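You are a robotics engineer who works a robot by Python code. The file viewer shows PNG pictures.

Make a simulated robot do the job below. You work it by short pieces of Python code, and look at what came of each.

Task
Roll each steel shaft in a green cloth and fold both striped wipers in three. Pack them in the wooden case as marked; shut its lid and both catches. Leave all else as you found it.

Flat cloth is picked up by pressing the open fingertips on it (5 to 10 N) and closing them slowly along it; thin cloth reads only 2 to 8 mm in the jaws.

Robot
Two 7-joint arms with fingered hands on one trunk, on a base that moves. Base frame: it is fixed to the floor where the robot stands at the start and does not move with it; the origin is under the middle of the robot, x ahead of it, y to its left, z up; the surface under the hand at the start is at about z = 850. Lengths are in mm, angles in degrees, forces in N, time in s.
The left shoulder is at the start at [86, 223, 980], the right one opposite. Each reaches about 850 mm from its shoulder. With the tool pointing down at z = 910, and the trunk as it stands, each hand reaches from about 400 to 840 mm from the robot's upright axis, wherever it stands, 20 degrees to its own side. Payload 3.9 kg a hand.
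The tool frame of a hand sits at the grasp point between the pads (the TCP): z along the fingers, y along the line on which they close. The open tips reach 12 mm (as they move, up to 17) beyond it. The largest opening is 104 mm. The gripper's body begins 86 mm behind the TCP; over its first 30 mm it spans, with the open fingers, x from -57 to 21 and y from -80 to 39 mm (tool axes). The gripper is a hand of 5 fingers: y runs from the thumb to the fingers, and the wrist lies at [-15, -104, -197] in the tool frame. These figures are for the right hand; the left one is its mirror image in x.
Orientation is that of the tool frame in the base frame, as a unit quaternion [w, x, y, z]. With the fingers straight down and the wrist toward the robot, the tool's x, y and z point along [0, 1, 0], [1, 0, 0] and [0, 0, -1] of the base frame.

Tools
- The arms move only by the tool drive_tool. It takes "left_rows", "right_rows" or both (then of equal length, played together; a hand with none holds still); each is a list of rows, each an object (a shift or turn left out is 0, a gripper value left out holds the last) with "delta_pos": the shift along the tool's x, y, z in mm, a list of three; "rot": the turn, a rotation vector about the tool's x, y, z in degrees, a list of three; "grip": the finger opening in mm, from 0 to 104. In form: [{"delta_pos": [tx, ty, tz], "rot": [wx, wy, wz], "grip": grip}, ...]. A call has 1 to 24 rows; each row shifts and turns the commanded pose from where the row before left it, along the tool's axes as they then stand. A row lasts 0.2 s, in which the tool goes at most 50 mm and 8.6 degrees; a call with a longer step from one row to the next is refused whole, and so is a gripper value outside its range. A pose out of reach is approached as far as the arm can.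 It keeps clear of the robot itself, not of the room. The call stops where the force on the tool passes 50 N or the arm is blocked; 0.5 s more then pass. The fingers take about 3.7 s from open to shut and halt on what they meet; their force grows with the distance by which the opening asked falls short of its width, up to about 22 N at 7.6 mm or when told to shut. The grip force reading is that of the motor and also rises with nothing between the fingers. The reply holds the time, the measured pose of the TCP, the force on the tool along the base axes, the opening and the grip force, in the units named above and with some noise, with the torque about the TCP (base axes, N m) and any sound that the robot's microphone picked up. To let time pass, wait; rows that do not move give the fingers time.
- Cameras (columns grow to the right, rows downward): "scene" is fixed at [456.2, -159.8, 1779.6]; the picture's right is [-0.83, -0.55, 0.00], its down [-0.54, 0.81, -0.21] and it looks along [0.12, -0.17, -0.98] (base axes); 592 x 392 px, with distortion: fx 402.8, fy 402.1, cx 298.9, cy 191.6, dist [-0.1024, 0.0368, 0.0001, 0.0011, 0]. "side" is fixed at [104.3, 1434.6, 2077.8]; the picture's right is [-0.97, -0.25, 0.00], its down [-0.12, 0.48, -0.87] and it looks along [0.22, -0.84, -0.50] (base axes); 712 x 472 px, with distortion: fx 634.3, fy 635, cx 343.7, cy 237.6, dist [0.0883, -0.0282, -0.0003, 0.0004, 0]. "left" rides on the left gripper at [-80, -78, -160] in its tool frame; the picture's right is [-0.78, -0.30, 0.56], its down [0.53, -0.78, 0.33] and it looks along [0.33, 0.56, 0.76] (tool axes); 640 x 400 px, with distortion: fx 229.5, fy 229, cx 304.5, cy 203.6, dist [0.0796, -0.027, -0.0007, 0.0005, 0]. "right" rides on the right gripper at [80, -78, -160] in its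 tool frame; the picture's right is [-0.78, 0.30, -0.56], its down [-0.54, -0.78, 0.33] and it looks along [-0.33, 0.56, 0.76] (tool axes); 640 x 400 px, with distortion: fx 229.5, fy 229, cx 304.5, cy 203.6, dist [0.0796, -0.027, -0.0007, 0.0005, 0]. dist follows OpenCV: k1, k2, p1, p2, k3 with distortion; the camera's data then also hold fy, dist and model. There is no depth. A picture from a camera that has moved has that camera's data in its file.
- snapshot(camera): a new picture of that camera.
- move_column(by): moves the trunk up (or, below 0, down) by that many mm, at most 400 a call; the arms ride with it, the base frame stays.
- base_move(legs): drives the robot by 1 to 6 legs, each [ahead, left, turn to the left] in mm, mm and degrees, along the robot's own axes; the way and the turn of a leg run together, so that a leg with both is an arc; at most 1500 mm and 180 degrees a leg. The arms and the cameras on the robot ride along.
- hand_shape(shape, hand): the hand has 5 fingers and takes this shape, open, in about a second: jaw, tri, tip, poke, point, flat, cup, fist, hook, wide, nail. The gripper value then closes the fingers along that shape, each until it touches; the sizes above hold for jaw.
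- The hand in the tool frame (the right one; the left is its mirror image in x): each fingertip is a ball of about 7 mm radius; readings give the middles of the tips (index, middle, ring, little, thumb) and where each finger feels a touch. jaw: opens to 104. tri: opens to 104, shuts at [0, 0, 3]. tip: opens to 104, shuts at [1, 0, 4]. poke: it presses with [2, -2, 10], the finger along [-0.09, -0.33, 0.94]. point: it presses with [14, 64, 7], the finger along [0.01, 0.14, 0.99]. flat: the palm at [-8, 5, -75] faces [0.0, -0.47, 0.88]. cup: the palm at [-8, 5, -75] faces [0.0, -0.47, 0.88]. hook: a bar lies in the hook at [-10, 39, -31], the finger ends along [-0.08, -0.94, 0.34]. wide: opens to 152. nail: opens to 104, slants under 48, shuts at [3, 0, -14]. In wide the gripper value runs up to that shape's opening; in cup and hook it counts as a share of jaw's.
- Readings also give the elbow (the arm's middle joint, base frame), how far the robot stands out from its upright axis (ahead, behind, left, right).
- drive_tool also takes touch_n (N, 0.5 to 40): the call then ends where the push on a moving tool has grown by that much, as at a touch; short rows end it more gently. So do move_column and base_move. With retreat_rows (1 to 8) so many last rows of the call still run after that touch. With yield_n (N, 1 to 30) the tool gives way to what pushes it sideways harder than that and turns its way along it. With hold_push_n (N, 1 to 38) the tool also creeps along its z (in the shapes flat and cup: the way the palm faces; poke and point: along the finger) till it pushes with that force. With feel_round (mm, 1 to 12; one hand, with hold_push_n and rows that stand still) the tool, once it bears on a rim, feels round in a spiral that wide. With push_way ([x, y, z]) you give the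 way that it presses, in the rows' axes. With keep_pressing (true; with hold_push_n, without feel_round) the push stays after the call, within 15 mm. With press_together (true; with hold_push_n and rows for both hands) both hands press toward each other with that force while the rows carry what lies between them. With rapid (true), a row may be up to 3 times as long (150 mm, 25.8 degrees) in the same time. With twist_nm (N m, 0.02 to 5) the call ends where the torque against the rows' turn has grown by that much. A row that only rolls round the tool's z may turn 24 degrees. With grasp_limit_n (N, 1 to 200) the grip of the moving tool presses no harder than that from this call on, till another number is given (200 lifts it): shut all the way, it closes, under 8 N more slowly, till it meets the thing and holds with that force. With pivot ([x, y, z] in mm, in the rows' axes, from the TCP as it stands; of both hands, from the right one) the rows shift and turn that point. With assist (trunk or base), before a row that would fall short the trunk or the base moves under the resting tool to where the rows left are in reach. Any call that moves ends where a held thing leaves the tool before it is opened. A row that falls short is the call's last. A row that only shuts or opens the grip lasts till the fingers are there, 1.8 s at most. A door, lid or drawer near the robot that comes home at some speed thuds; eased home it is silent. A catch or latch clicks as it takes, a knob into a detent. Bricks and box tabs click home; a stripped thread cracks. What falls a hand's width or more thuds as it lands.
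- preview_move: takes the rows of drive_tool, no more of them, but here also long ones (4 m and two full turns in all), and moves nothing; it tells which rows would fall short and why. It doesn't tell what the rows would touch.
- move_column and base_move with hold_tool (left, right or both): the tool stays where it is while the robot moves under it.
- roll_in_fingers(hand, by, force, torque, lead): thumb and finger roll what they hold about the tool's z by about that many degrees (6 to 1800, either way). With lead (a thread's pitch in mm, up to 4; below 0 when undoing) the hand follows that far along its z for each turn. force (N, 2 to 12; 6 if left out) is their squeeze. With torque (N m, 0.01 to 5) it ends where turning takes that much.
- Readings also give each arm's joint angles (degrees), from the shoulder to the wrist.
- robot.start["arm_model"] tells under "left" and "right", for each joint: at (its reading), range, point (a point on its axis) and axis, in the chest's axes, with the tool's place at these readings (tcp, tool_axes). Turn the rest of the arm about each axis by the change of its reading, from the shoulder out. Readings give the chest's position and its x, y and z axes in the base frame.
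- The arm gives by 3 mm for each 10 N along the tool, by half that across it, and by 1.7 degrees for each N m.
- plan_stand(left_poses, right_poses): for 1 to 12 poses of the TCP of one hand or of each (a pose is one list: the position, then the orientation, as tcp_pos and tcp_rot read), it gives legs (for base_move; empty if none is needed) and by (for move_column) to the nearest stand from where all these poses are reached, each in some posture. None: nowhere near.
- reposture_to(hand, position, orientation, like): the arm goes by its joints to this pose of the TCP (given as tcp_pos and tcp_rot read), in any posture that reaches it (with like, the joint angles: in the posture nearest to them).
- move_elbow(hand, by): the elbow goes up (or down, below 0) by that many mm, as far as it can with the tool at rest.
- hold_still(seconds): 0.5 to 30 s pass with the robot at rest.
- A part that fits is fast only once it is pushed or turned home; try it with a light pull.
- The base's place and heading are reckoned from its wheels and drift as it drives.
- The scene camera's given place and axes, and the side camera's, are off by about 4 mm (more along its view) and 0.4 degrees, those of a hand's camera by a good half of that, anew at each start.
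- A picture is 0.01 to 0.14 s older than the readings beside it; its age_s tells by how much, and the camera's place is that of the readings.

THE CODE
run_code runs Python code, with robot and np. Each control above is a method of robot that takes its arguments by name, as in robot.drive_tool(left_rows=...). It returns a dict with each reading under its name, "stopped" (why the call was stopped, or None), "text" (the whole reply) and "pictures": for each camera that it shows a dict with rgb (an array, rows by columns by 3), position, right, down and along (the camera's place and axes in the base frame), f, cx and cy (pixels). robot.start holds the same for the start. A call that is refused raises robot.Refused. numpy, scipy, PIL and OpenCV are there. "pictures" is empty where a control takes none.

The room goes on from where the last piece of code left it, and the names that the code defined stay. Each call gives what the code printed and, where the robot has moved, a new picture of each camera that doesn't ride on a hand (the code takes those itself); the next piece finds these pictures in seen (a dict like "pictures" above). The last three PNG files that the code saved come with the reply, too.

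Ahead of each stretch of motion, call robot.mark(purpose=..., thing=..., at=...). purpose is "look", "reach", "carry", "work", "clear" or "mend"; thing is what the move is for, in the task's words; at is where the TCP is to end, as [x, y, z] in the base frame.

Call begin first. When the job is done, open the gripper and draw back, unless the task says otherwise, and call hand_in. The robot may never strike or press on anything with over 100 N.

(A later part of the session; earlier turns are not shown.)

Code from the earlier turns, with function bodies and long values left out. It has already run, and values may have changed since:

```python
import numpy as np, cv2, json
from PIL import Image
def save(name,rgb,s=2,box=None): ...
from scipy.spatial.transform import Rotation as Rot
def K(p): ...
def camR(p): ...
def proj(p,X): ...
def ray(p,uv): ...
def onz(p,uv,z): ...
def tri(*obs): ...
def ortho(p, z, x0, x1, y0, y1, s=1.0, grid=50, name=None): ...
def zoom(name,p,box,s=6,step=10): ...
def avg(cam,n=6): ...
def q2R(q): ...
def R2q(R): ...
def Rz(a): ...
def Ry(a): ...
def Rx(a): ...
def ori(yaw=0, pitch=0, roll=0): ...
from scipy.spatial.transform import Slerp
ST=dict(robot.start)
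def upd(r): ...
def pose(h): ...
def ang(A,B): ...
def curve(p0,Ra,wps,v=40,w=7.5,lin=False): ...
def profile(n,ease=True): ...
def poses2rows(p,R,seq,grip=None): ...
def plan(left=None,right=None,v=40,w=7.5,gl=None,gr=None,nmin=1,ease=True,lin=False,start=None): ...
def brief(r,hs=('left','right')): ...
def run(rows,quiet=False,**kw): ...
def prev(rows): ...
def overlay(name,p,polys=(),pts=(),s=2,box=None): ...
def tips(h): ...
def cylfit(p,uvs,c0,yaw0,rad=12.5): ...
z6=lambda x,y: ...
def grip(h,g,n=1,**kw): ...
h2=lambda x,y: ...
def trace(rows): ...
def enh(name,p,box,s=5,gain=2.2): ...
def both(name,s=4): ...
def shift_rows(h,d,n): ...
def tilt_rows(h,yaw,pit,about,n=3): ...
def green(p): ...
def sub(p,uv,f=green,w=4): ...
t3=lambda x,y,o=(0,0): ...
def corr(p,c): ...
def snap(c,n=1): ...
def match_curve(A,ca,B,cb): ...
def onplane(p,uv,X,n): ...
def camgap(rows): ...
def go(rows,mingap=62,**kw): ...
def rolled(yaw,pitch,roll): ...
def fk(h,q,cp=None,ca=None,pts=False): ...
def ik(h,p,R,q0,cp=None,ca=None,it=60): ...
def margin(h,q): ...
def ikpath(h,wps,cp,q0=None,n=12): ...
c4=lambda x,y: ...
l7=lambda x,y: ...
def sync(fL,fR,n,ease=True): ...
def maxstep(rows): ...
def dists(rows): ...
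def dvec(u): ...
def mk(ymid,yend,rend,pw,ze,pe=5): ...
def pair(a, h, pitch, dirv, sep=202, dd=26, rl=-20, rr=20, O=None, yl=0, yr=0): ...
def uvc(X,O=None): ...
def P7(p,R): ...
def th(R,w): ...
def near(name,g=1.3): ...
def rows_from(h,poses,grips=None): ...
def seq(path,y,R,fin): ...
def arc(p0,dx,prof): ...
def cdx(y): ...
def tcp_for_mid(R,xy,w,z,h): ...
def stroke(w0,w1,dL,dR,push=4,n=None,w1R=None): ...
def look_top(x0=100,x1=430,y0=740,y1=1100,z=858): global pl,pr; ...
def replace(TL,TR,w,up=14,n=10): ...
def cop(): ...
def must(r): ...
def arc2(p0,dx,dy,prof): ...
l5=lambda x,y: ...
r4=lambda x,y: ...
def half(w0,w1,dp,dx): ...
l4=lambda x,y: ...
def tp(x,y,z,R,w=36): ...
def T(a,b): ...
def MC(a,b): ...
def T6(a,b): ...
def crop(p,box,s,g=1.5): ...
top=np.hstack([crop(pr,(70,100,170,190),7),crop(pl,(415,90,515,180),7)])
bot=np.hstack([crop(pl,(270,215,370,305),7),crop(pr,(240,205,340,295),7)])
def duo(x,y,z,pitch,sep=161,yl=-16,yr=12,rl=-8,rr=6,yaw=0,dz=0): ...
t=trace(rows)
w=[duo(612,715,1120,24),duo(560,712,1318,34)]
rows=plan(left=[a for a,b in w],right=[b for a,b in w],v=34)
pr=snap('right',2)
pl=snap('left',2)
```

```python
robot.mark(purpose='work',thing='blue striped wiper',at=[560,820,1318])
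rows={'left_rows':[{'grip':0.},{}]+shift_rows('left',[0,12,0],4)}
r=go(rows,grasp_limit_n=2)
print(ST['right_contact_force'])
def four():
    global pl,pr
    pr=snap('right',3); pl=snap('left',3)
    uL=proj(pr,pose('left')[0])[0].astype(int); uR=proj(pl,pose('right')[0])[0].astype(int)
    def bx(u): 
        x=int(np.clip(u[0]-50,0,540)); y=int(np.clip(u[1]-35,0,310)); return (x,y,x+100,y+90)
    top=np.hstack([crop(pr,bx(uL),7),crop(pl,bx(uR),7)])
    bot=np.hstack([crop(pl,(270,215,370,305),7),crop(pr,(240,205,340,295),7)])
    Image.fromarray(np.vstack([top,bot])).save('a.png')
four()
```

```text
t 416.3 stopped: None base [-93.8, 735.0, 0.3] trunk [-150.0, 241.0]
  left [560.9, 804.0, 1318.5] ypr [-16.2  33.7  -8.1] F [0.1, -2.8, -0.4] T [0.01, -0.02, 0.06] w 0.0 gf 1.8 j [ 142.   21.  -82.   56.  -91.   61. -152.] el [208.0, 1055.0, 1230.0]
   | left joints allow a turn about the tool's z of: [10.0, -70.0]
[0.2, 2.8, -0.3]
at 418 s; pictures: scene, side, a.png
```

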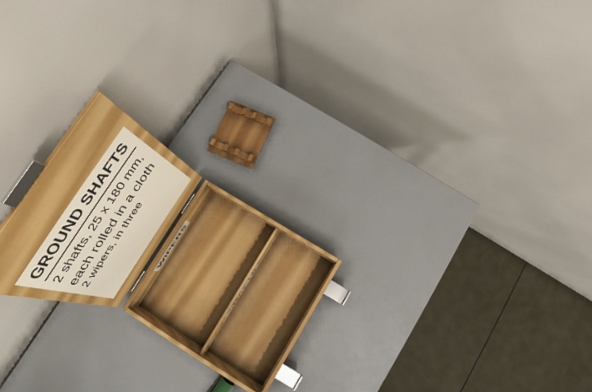

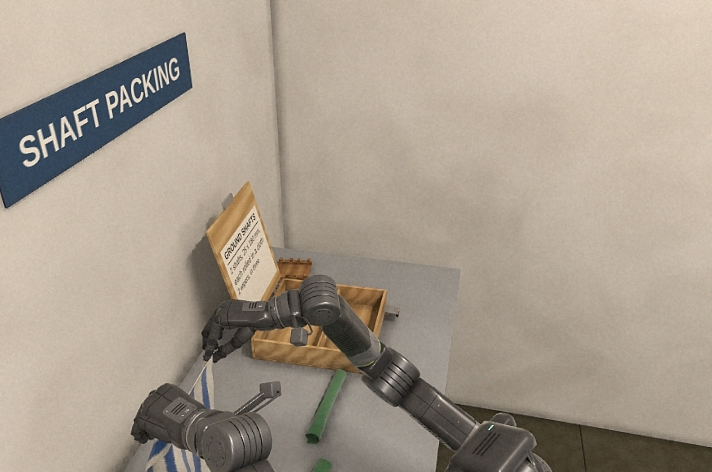

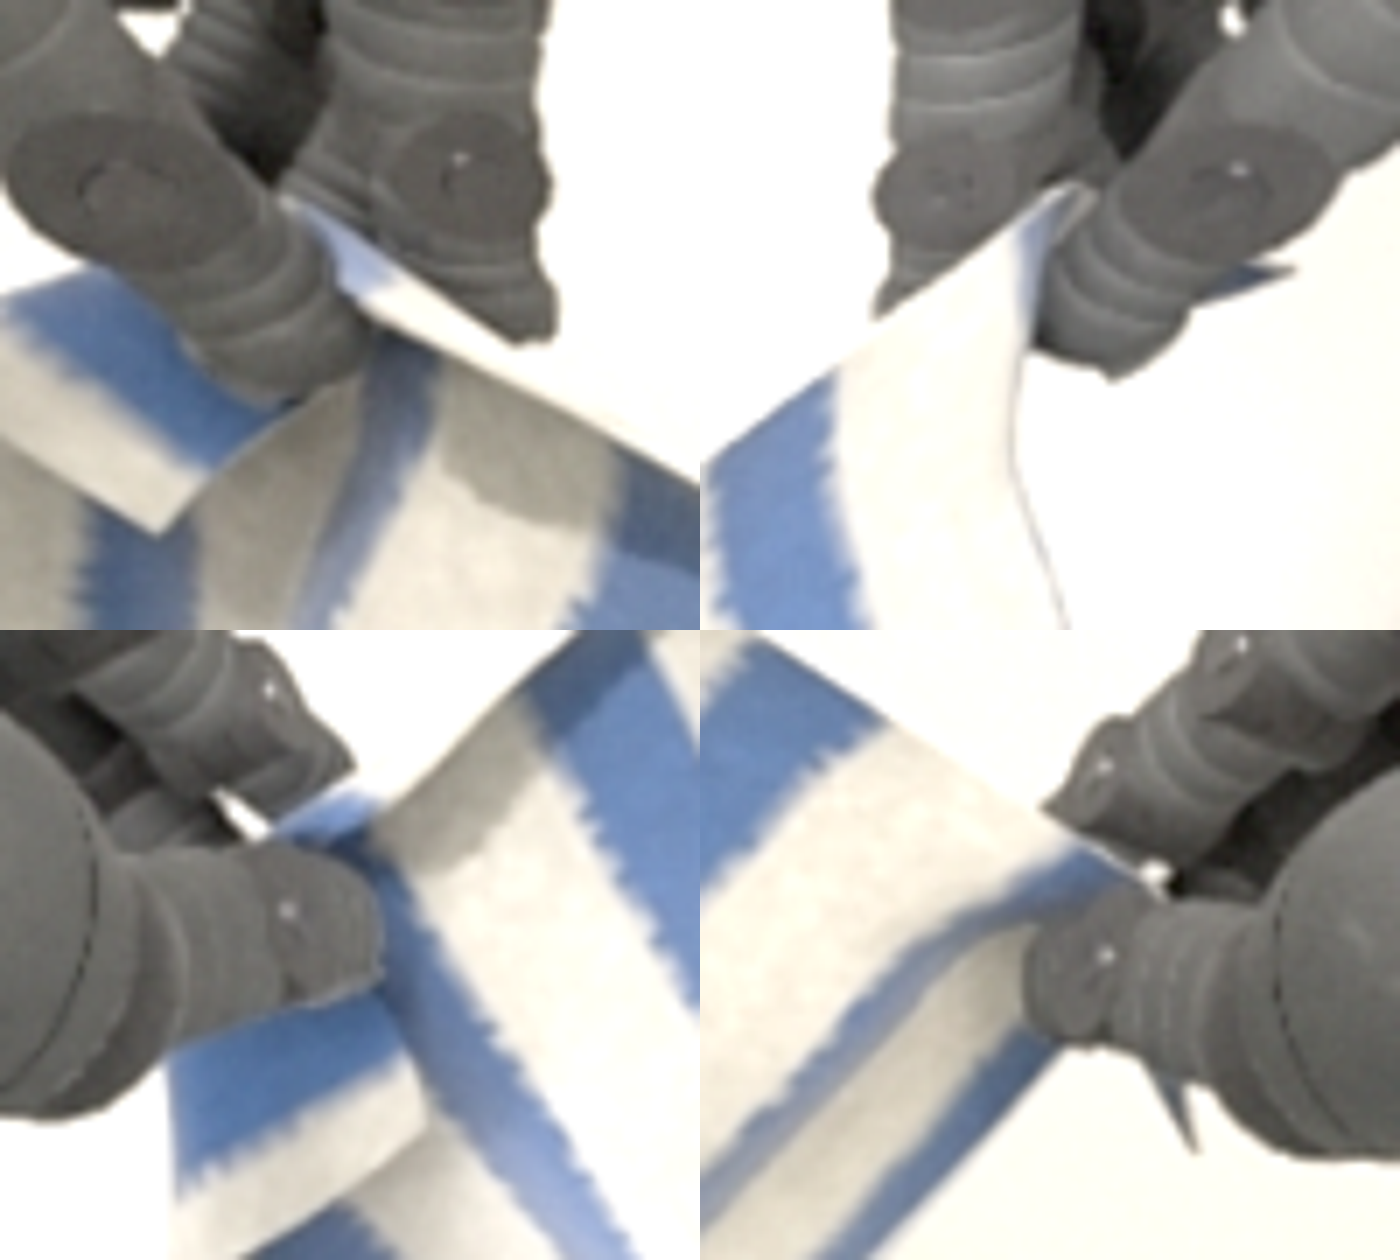

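```python
r=go({'left_rows':shift_rows('left',[0,12,0],4)})
print(ST['right_contact_force'])
four()
```

```text
t 419.8 stopped: None base [-93.8, 735.0, 0.3] trunk [-150.0, 241.0]
  left [560.4, 814.5, 1318.0] ypr [-16.3  33.7  -8.1] F [0.2, -5.7, -0.8] T [-0.03, -0.04, 0.05] w 0.0 gf 2.3 j [ 142.   22.  -82.   57.  -91.   61. -153.] el [207.0, 1062.0, 1228.0]
   | left joints allow a turn about the tool's z of: [10.0, -70.0]
[0.3, 5.6, -0.2]
at 420 s; pictures: scene, side, a.png
```

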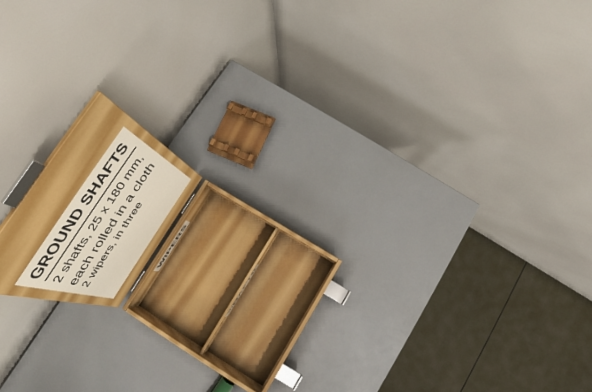

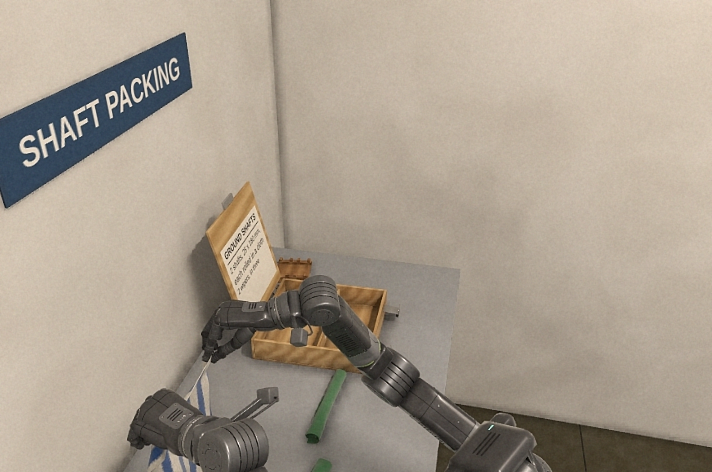

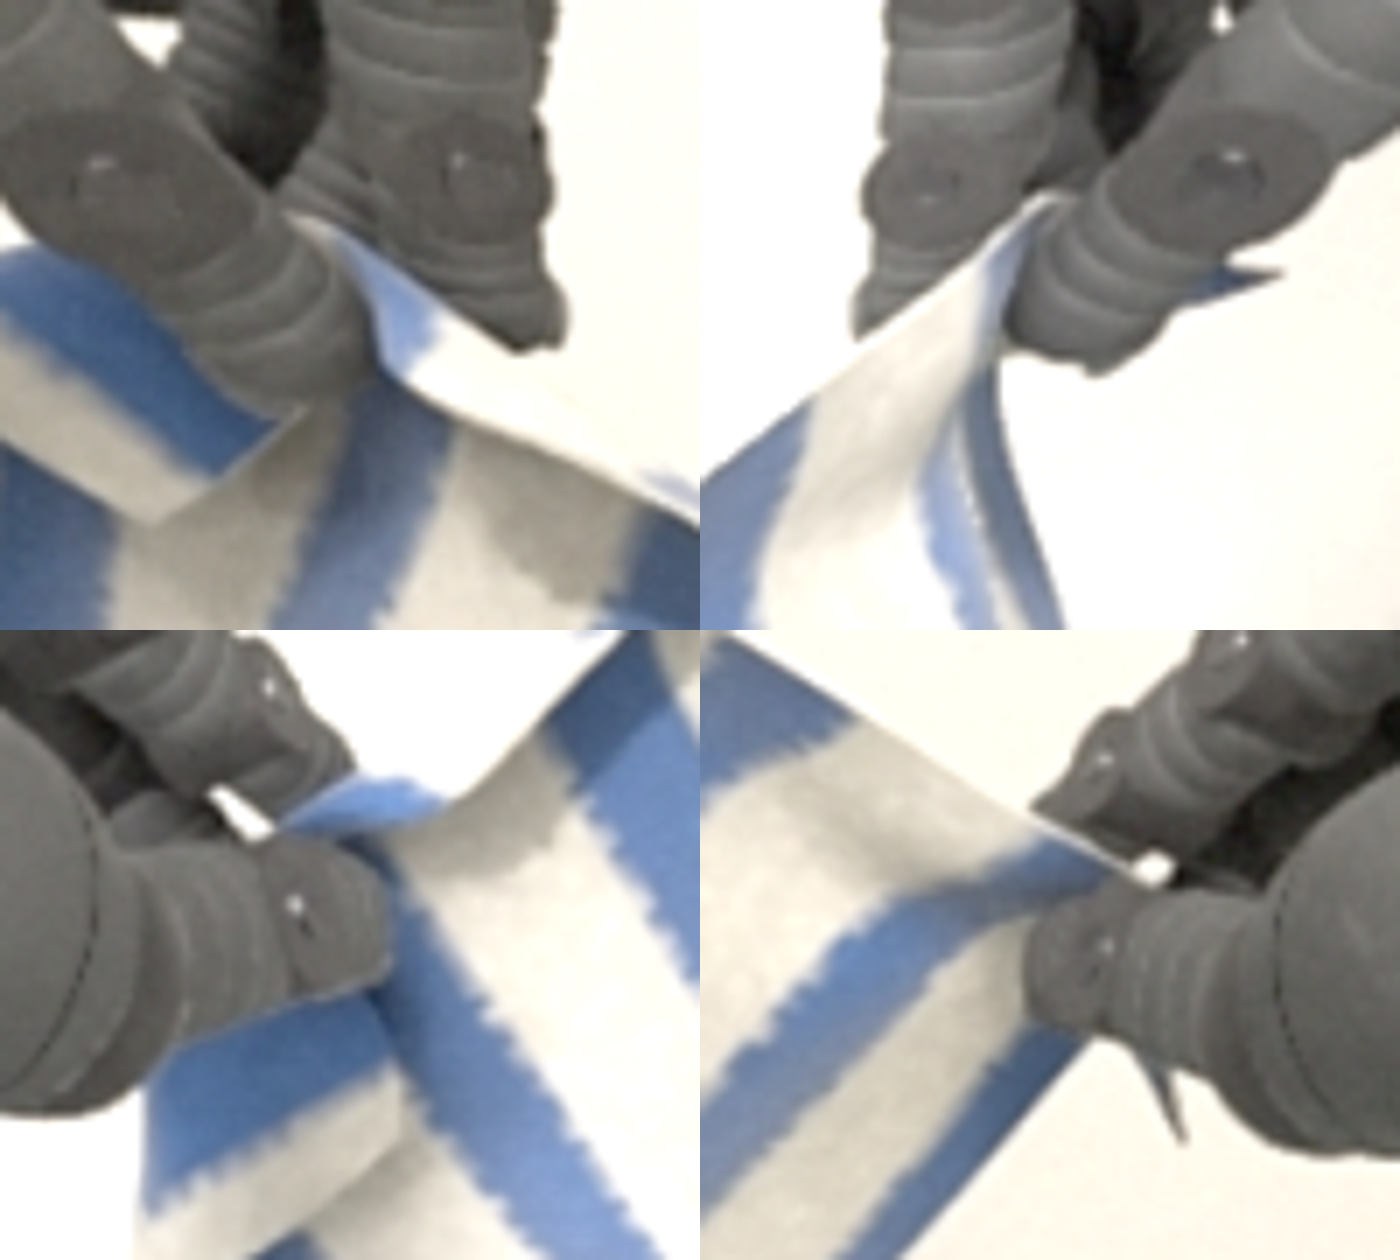

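```python
r=go({'left_rows':[{'grip':0.},{},{},{}]+shift_rows('left',[0,4,0],2)},grasp_limit_n=1)
print(ST['right_contact_force'])
four()
print(ST['left_contact_force'])
```

```text
t 421.9 stopped: None base [-93.8, 735.0, 0.3] trunk [-150.0, 241.0]
  left [559.7, 817.4, 1318.1] ypr [-16.3  33.8  -8.2] F [0.5, -6.7, -0.4] T [-0.02, 0.0, 0.05] w 0.0 gf 1.1 j [ 142.   22.  -82.   57.  -91.   61. -153.] el [206.9, 1065.0, 1227.0]
   | left joints allow a turn about the tool's z of: [10.0, -70.0]
[0.3, 6.8, -0.5]
[0.5, -6.7, -0.4]
at 423 s; pictures: scene, side, a.png
```

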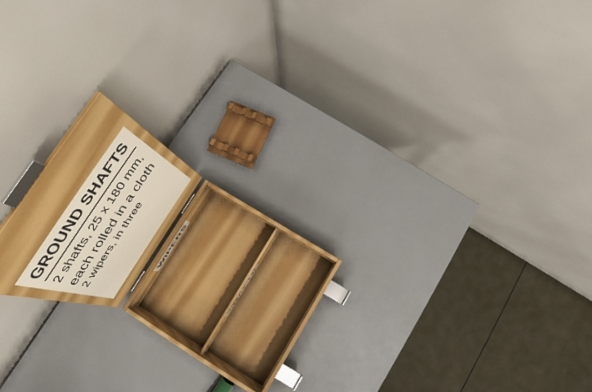

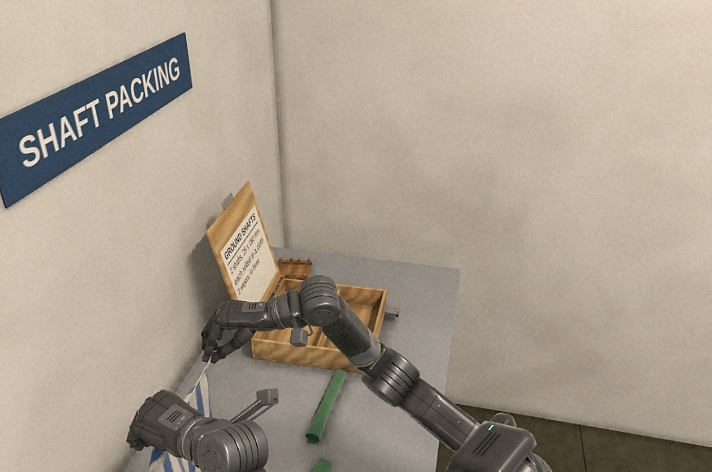

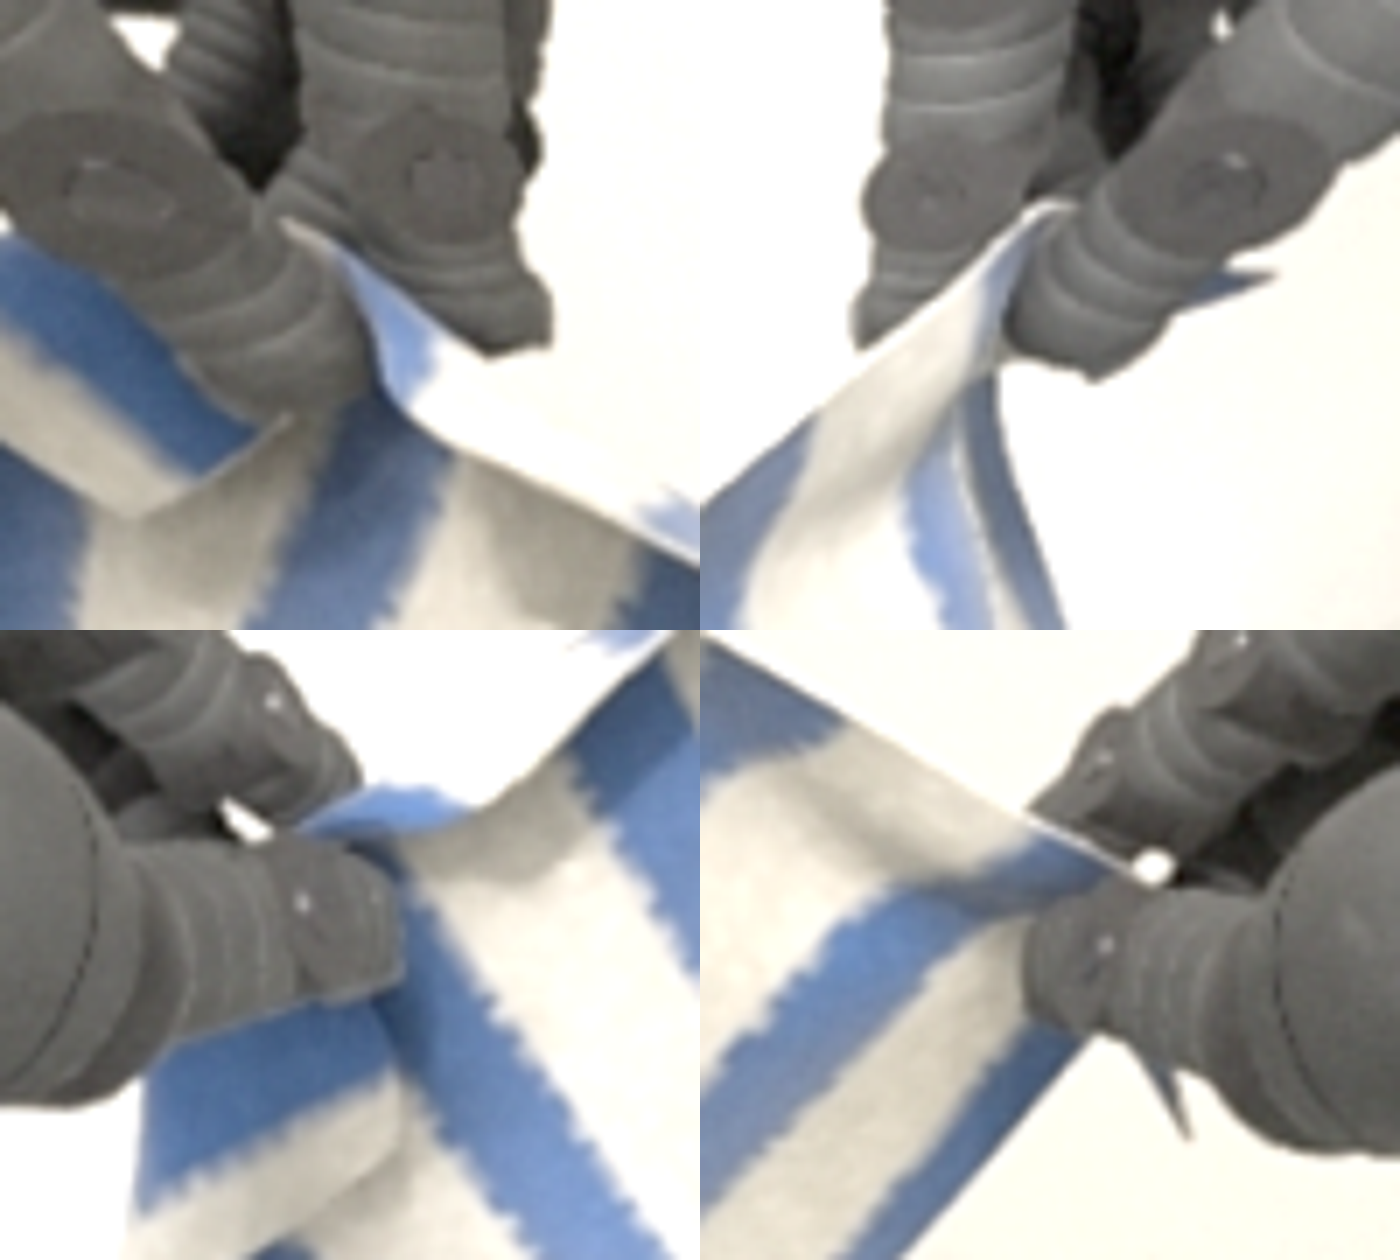

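```python
def tilt(phi,top,sep=158):
    # phi: angle of the edge below the horizontal, from the right pinch toward the left
    return np.array(top)+sep*np.array([0,np.cos(np.radians(phi)),-np.sin(np.radians(phi))])
top0=pose('right')[0]; top1=np.array([500,690,1345.])
RL0=pose('left')[1]; RR0=pose('right')[1]
RLv=ori(-15,0,-80); RRv=ori(12,30,-12)
sL=Slerp([0,1],Rot.from_matrix([RL0,RLv])); sR=Slerp([0,1],Rot.from_matrix([RR0,RRv]))
s0=np.linalg.norm(pose('left')[0]-top0)
def fR(u): return (top0+(top1-top0)*u,sR(u).as_matrix())
def fL(u): return (tilt(82*u,fR(u)[0],158+(s0-158)*max(0,1-u/0.15)),sL(u).as_matrix())
rows=sync(fL,fR,16)
print(camgap(rows)); prev(rows)
print(ikpath('left',[fL(.5),fL(1)],None), ikpath('right',[fR(1)],None))
```

```text
[142, 139, 135, 141, 146, 152, 157, 163, 168, 173, 179, 185, 191, 197, 202, 204]
16 rows: every row is in reach
left fingertips at the last pose, as now bent (base frame): [[505.0, 709.0, 1194.0], [501.0, 713.0, 1177.0], [503.0, 720.0, 1161.0], [507.0, 735.0, 1149.0], [489.0, 713.0, 1191.0]]
right fingertips at the last pose, as now bent (base frame): [[508.0, 696.0, 1342.0], [507.0, 676.0, 1343.0], [503.0, 661.0, 1350.0], [498.0, 647.0, 1364.0], [498.0, 687.0, 1339.0]]
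(array([ 109.,   32.,  -67.,   79.,  -59.,   40., -122.]), np.float64(0.6), array([ 259., 1116., 1067.])) (array([138.,   5., -52.,  56.,  45., -95.,  26.]), np.float64(0.4), array([ 235.,  502., 1226.]))
at 423 s; pictures: scene, side
```

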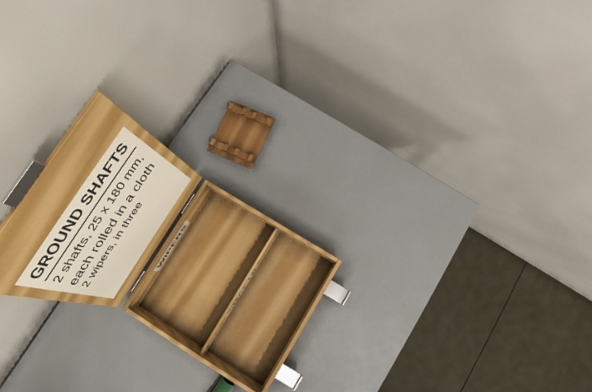

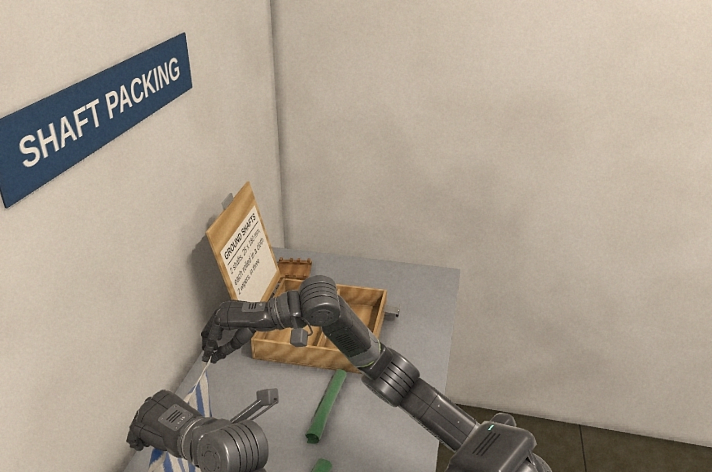

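```python
top1=np.array([530,695,1348.])
rows=sync(fL,fR,15)
robot.mark(purpose='work',thing='blue striped wiper',at=[float(x) for x in fL(1)[0]])
must(go(rows,grasp_limit_n=11))
pr=snap('right',2); pl=snap('left',2)
save('a.png',pl['rgb'],2); save('b.png',pr['rgb'],2)
```

```text
t 427.0 stopped: None base [-93.8, 735.0, 0.3] trunk [-150.0, 241.0]
  left [531.1, 720.8, 1191.9] ypr [-14.7   0.1 -79.9] F [-0.4, 0.0, 0.4] T [0.06, 0.03, 0.09] w 0.0 gf 11.0 j [ 109.   29.  -65.   70.  -56.   44. -129.] el [265.0, 1099.0, 1069.0]
  right [530.3, 691.9, 1347.7] ypr [ 11.7  29.7 -12.1] F [0.3, 0.6, -0.6] T [-0.03, -0.02, -0.07] w 0.0 gf 11.0 j [139.   1. -52.  45.  44. -90.  22.] el [229.0, 524.0, 1231.0]
   | left joints allow a turn about the tool's z of: [30.0, -70.0]
   | right joints allow a turn about the tool's z of: [40.0, -40.0]
at 428 s; pictures: scene, side, a.png, b.png
```

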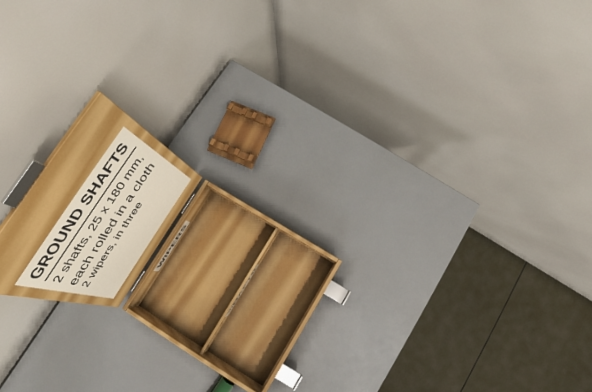

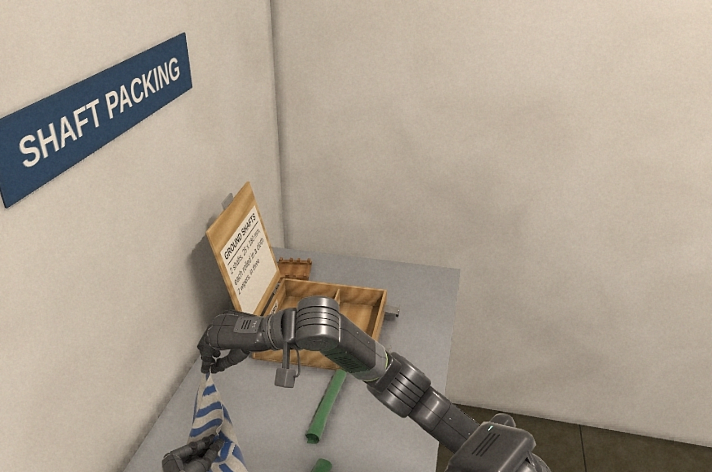

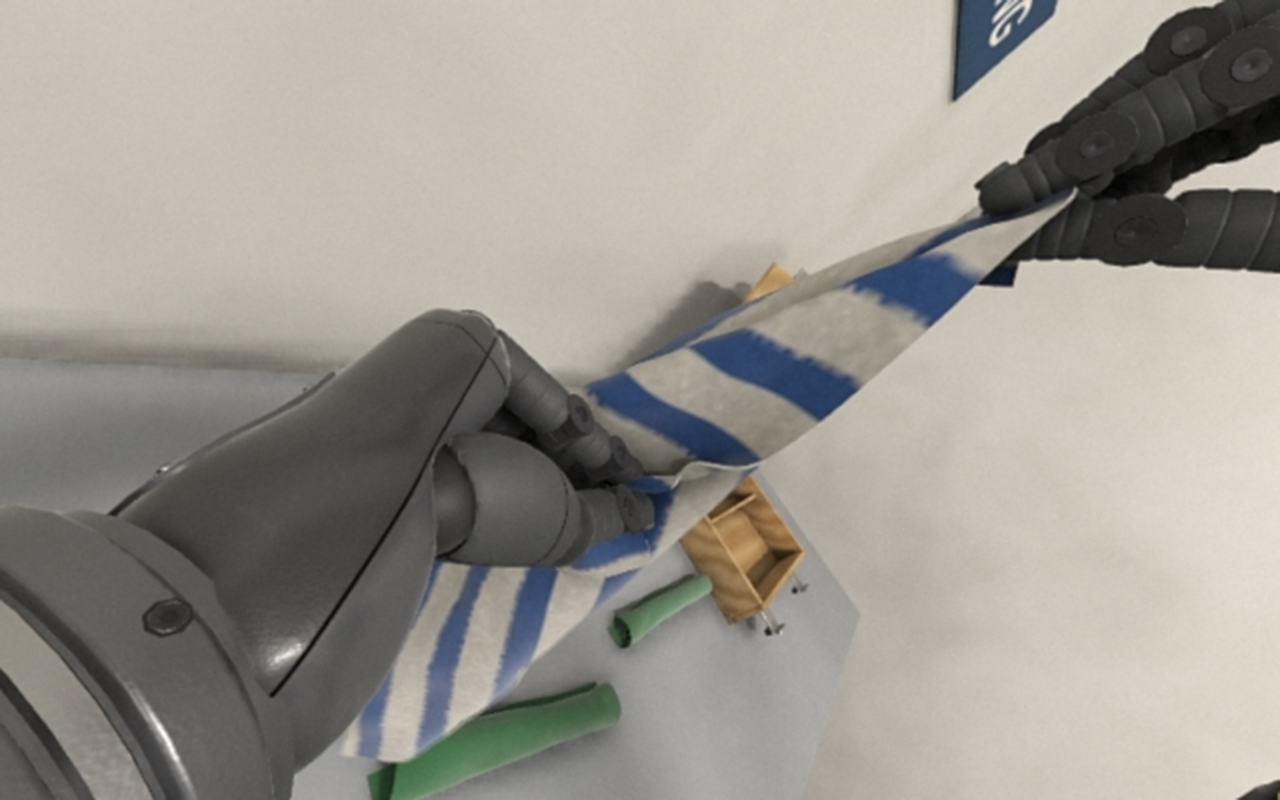

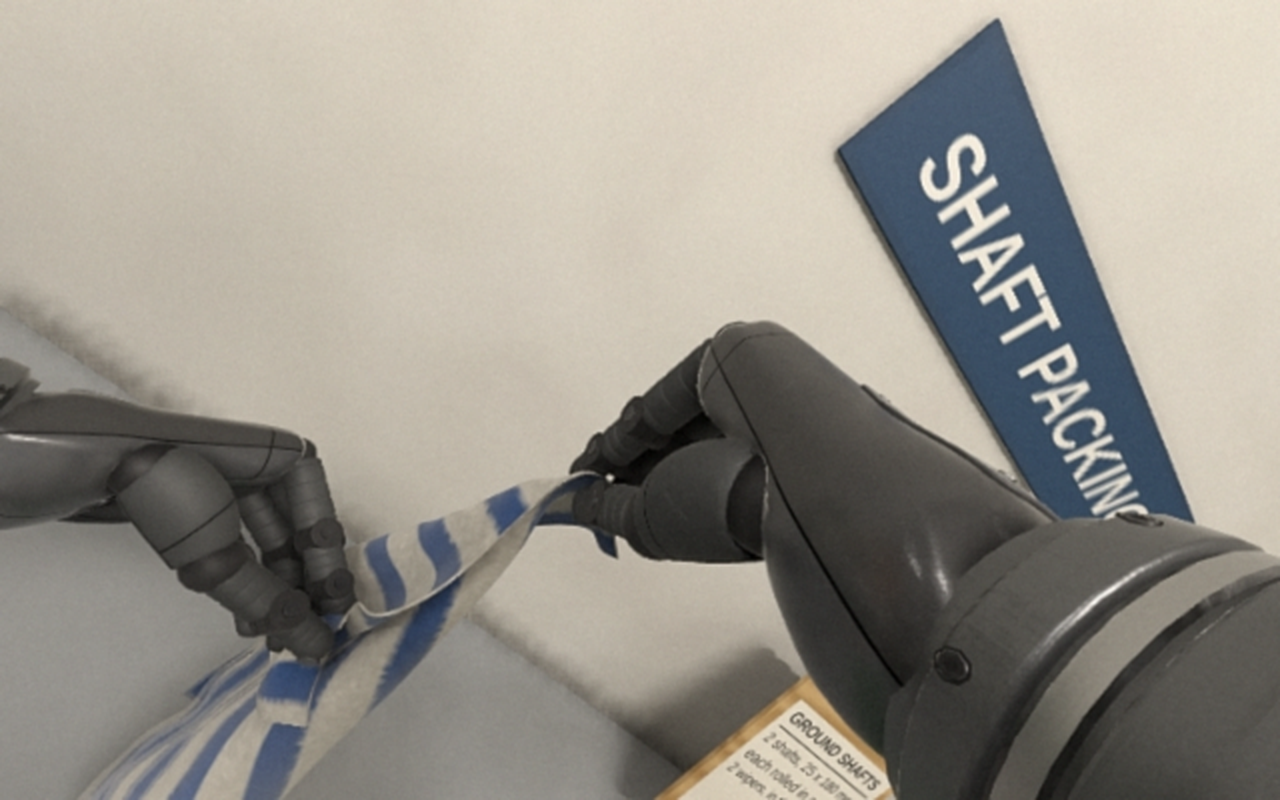

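```python
pr=snap('right',4); pl=snap('left',4)
enh('a.png',pl,(260,70,560,310),4,1.3); enh('b.png',pr,(100,215,320,390),6,1.4)
print(pl['position'],pr['position'])
```

```text
[ 490.72912502  876.52063835 1295.98861117] [ 371.59844923  772.71756643 1431.89175924]
at 428 s; pictures: a.png, b.png
```

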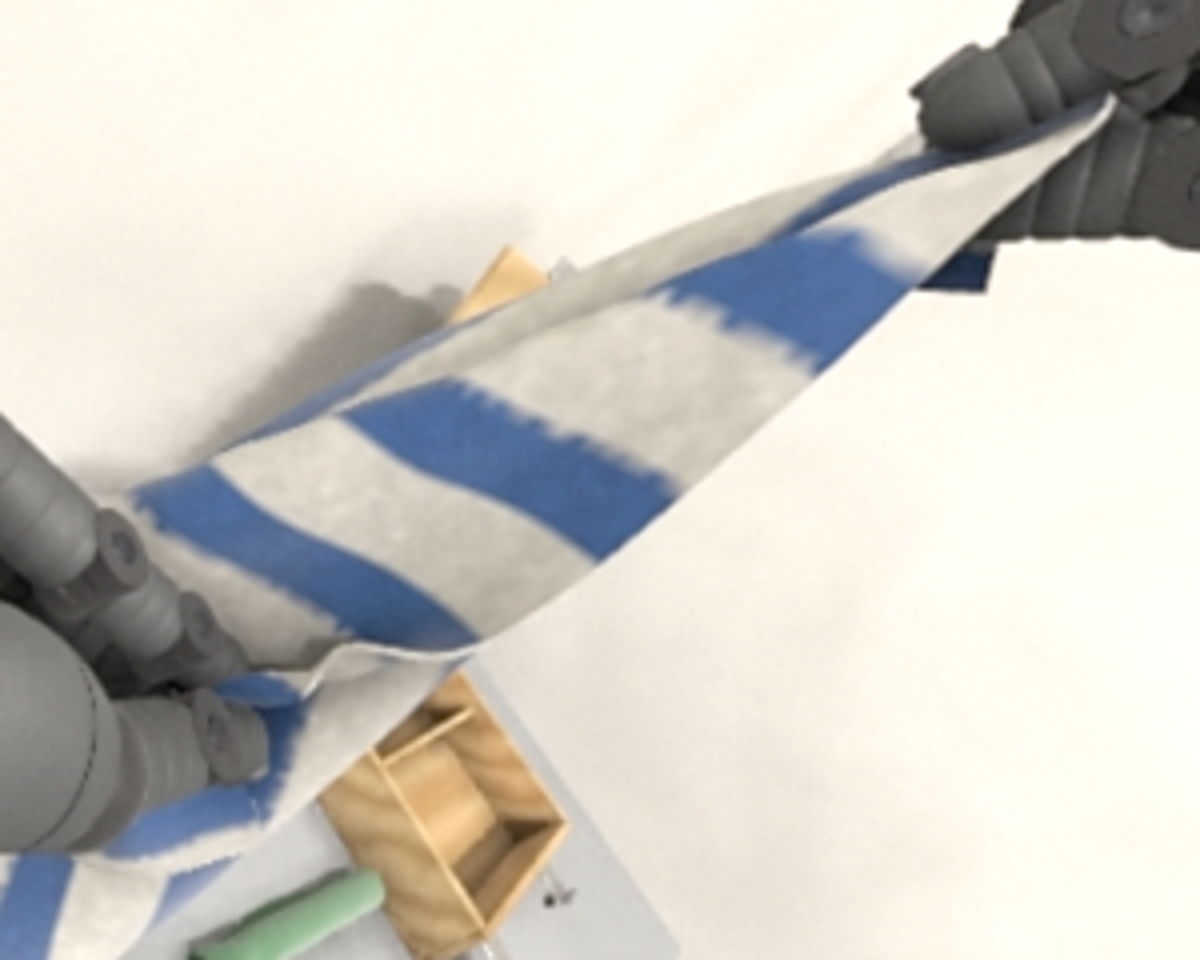

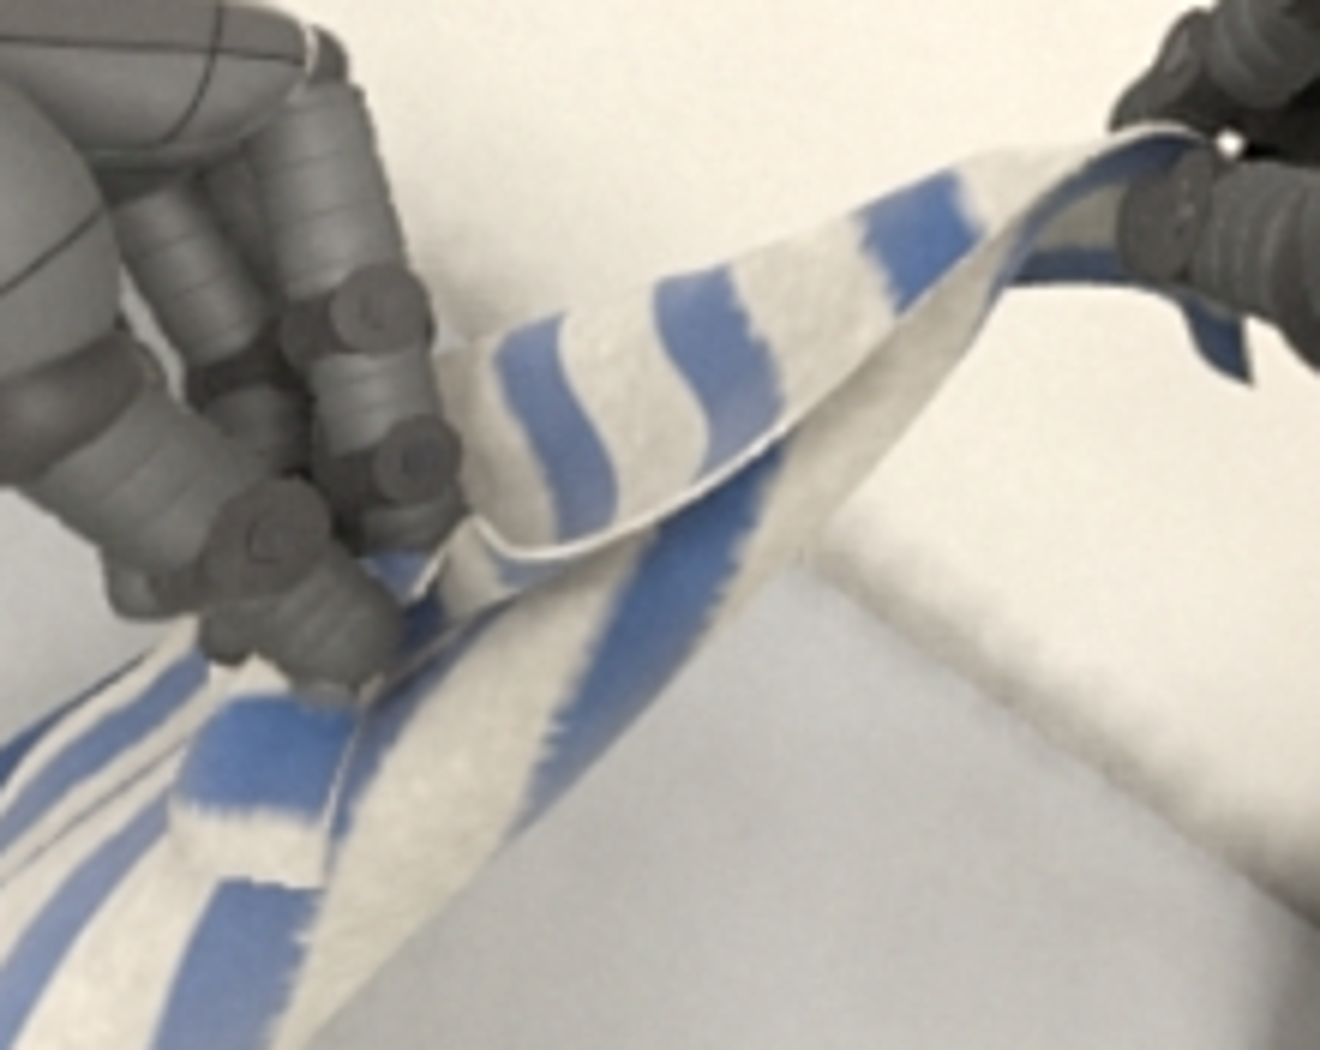

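```python
def TT(a,b): return tri((pl,(a[0]/4+260-.375,a[1]/4+70-.375)),(pr,(b[0]/6+100-.42,b[1]/6+215-.42)))
for n,a,b in [('3a',(920,288),(985,240)),('3b',(815,378),(900,318)),('4a',(678,495),(785,420)),('4b',(600,562),(695,487)),('5a',(482,643),(615,530)),('5b',(355,643),(550,553)),('kink',(320,670),(478,518)),('Q?',(262,822),(322,885)),('7b',(255,790),(330,822)),('4a in',(455,380),(730,265)),('5a in',(210,462),(563,313))]: print(n,TT(a,b))
print(tips('left'))
```

```text
3a (array([ 520.4,  707. , 1324.6]), array([0.8, 0.8]))
3b (array([ 517.8,  706.1, 1308.3]), array([0.5, 0.5]))
4a (array([ 514.8,  704.8, 1284.4]), array([1.1, 1.1]))
4b (array([ 512. ,  705.8, 1268.5]), array([0.8, 0.8]))
5a (array([ 513.5,  706.1, 1246.1]), array([4.1, 4.1]))
5b (array([ 525.4,  704.4, 1222.6]), array([2., 2.]))
kink (array([ 523.7,  717. , 1220. ]), array([3.5, 3.5]))
Q? (array([ 504.2,  691.1, 1171.2]), array([1.3, 1.3]))
7b (array([ 509.6,  696.6, 1176.8]), array([2.1, 2.1]))
4a in (array([ 549.3,  717.4, 1269.2]), array([0.1, 0.1]))
5a in (array([ 565.7,  724.3, 1223.4]), array([0.7, 0.7]))
[[ 532.76539452  713.77027678 1198.08461418]
 [ 532.76269088  717.60070361 1180.66256428]
 [ 532.90327525  725.93711572 1164.22314612]
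 [ 536.85080091  741.34950109 1152.42461154]
 [ 519.32606836  718.48148894 1194.40779591]]
at 428 s; pictures: none, as the robot has not moved
```

```python
pR=pose('right')[0]
for yl,yr,pit in [(55,-35,22),(70,-25,22),(85,-10,25),(100,0,28)]:
    RLv=ori(yl,0,-80); RRv=ori(yr,pit,-12)
    hd=np.radians(90+yl); out=np.array([np.cos(hd),np.sin(hd),0])
    pL=pR+out*12+np.array([0,0,-160])
    rows=plan(left=[(pL,RLv)],right=[(pR,RRv)])
    t=robot.preview_move(**rows)['text'].split('\n')
    print(yl,yr,min(camgap(rows)),len(rows['left_rows']),t[0]); print('   ',ikpath('left',[(pL,RLv)],None),ikpath('right',[(pR,RRv)],None))
```

```text
55 -35 143 12 right hand would fall short: row 6, 7, 8, 9, 10, 11 (row 6: the arm is stretched; short by 0.0 mm and 5.0 degrees; no clear posture reaches the last pose from here; it does with the base 100.0 mm ahead and 0.0 to the left and the trunk moved by 150.0; with assist the robot looks for a place from which the rows are in reach)
    (array([ 135.,   15.,  -94.,   99., -140.,   85.,   -7.]), np.float64(0.9), array([ 246., 1024., 1195.])) (array([150., -20., -85.,  11.,  49., -98.,  42.]), np.float64(47.5), array([ 177.,  645., 1247.]))
70 -25 142 14 right hand would fall short: row 9, 10, 11, 12 (row 9: the arm is stretched; short by 0.0 mm and 3.0 degrees; no clear posture reaches the last pose from here; it does with the base 100.0 mm ahead and 0.0 to the left and the trunk moved by 150.0; it does with the tool turned by [8.0, -26.0, 12.0] degrees about the base axes; with assist the robot looks for a place from which the rows are in reach)
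    (array([ 136.,    4.,  -96.,   90., -137.,  100.,   -2.]), np.float64(1.0), array([ 246.,  964., 1207.])) (array([149., -20., -66.,   8.,  36., -94.,  34.]), np.float64(32.7), array([ 175.,  644., 1250.]))
85 -10 139 16 every row is in reach
    (array([ 137.,   -7.,  -98.,   76., -134.,  111.,   -1.]), np.float64(0.9), array([ 241.,  901., 1205.])) (array([150., -18., -59.,   7.,  37., -88.,  24.]), np.float64(7.3), array([ 172.,  634., 1257.]))
100 0 135 18 every row is in reach
    (array([ 143.,  -20., -112.,   57., -118.,  112.,    2.]), np.float64(4.3), array([ 208.,  831., 1214.])) (array([143.,  -6., -56.,  33.,  39., -92.,  26.]), np.float64(0.6), array([ 213.,  566., 1245.]))
at 428 s; pictures: scene, side
```

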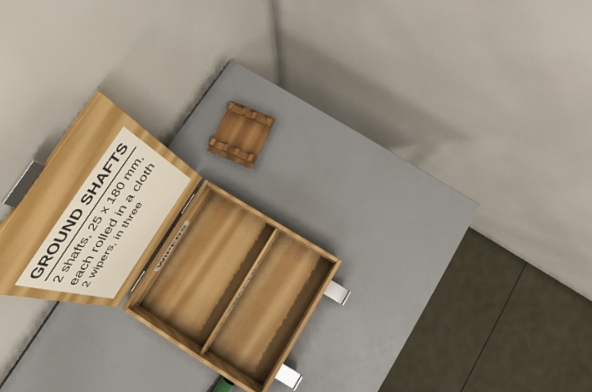

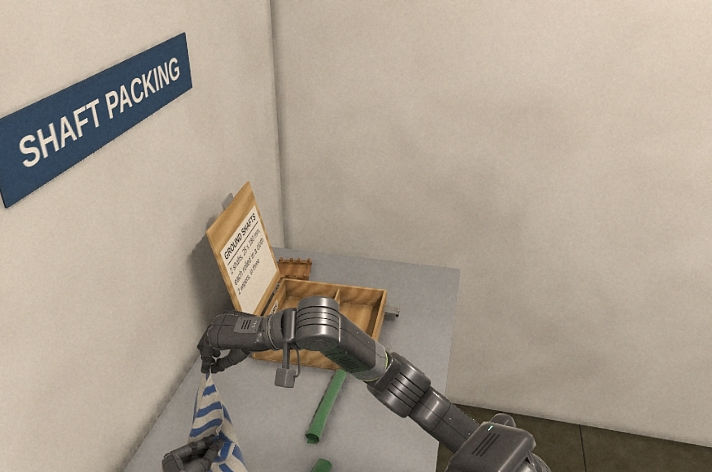

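```python
for uv in [(172,376),(205,381)]:
    print([onz(pl,uv,z).round() for z in (880,900,920,940)])
print(tri((pl,(172,376)),(pr,(95,347))))
save('a.png',pl['rgb'],4,(140,260,340,400)); save('b.png',pr['rgb'],4,(0,280,220,400))
```

```text
[array([501., 707., 880.]), array([500., 716., 900.]), array([500., 724., 920.]), array([499., 732., 940.])]
[array([472., 668., 880.]), array([473., 678., 900.]), array([474., 688., 920.]), array([475., 698., 940.])]
(array([ 513.2,  756.8, 1078.6]), array([33.7, 33.7]))
at 428 s; pictures: a.png, b.png
```

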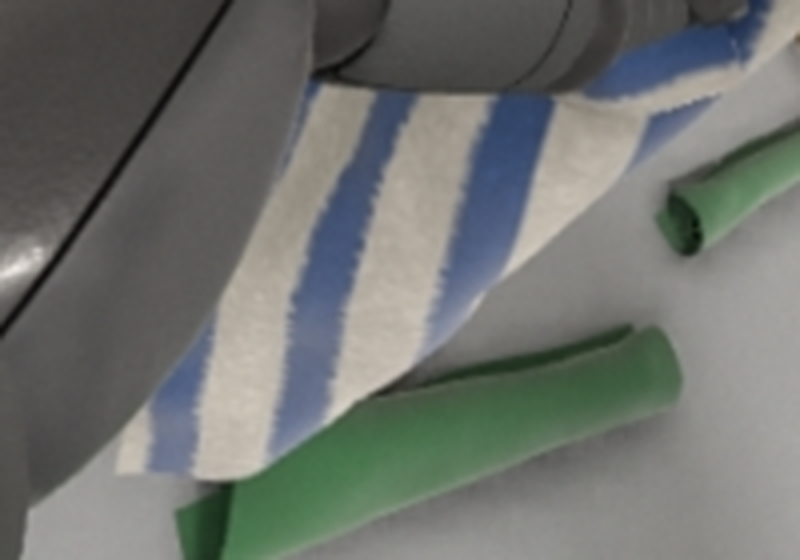

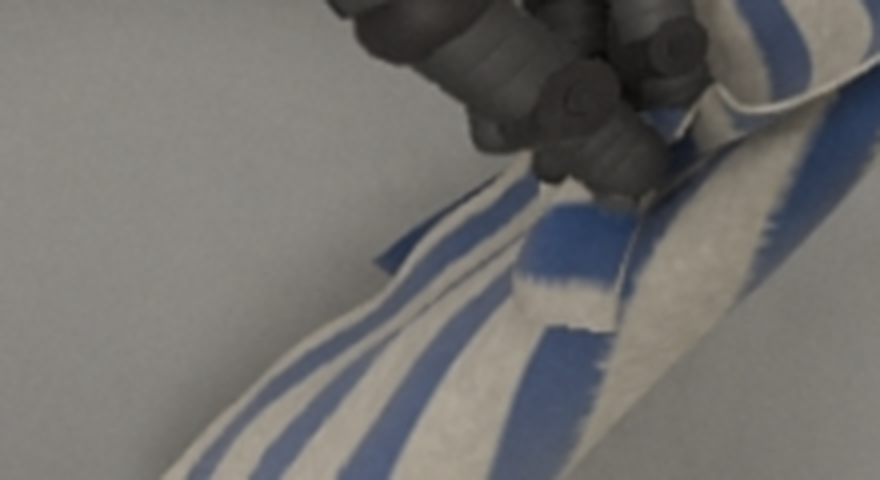

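```python
robot.mark(purpose='carry',thing='blue striped wiper',at=[240,575,1348])
r=upd(robot.base_move(legs=[[-120,0,0],[-172,-118,0]])); brief(r)
pr=snap('right',2); pl=snap('left',2)
save('a.png',pl['rgb'],2); save('b.png',pr['rgb'],2)
```

```text
t 431.4 stopped: None base [-388.4, 612.9, 0.0] trunk [-151.0, 241.0]
  left [236.9, 597.8, 1191.2] ypr [-14.7   0.1 -79.9] F [-0.4, 0.0, 0.6] T [0.09, 0.03, 0.08] w 0.0 gf 11.3 j [ 109.   29.  -65.   70.  -56.   44. -129.] el [-29.0, 977.0, 1069.0]
  right [236.0, 569.2, 1347.3] ypr [ 11.5  29.7 -12.1] F [0.5, 0.5, -0.3] T [-0.02, 0.03, -0.04] w 0.0 gf 10.9 j [139.   0. -52.  45.  44. -90.  22.] el [-67.0, 402.0, 1231.0]
at 433 s; pictures: scene, side, a.png, b.png
```

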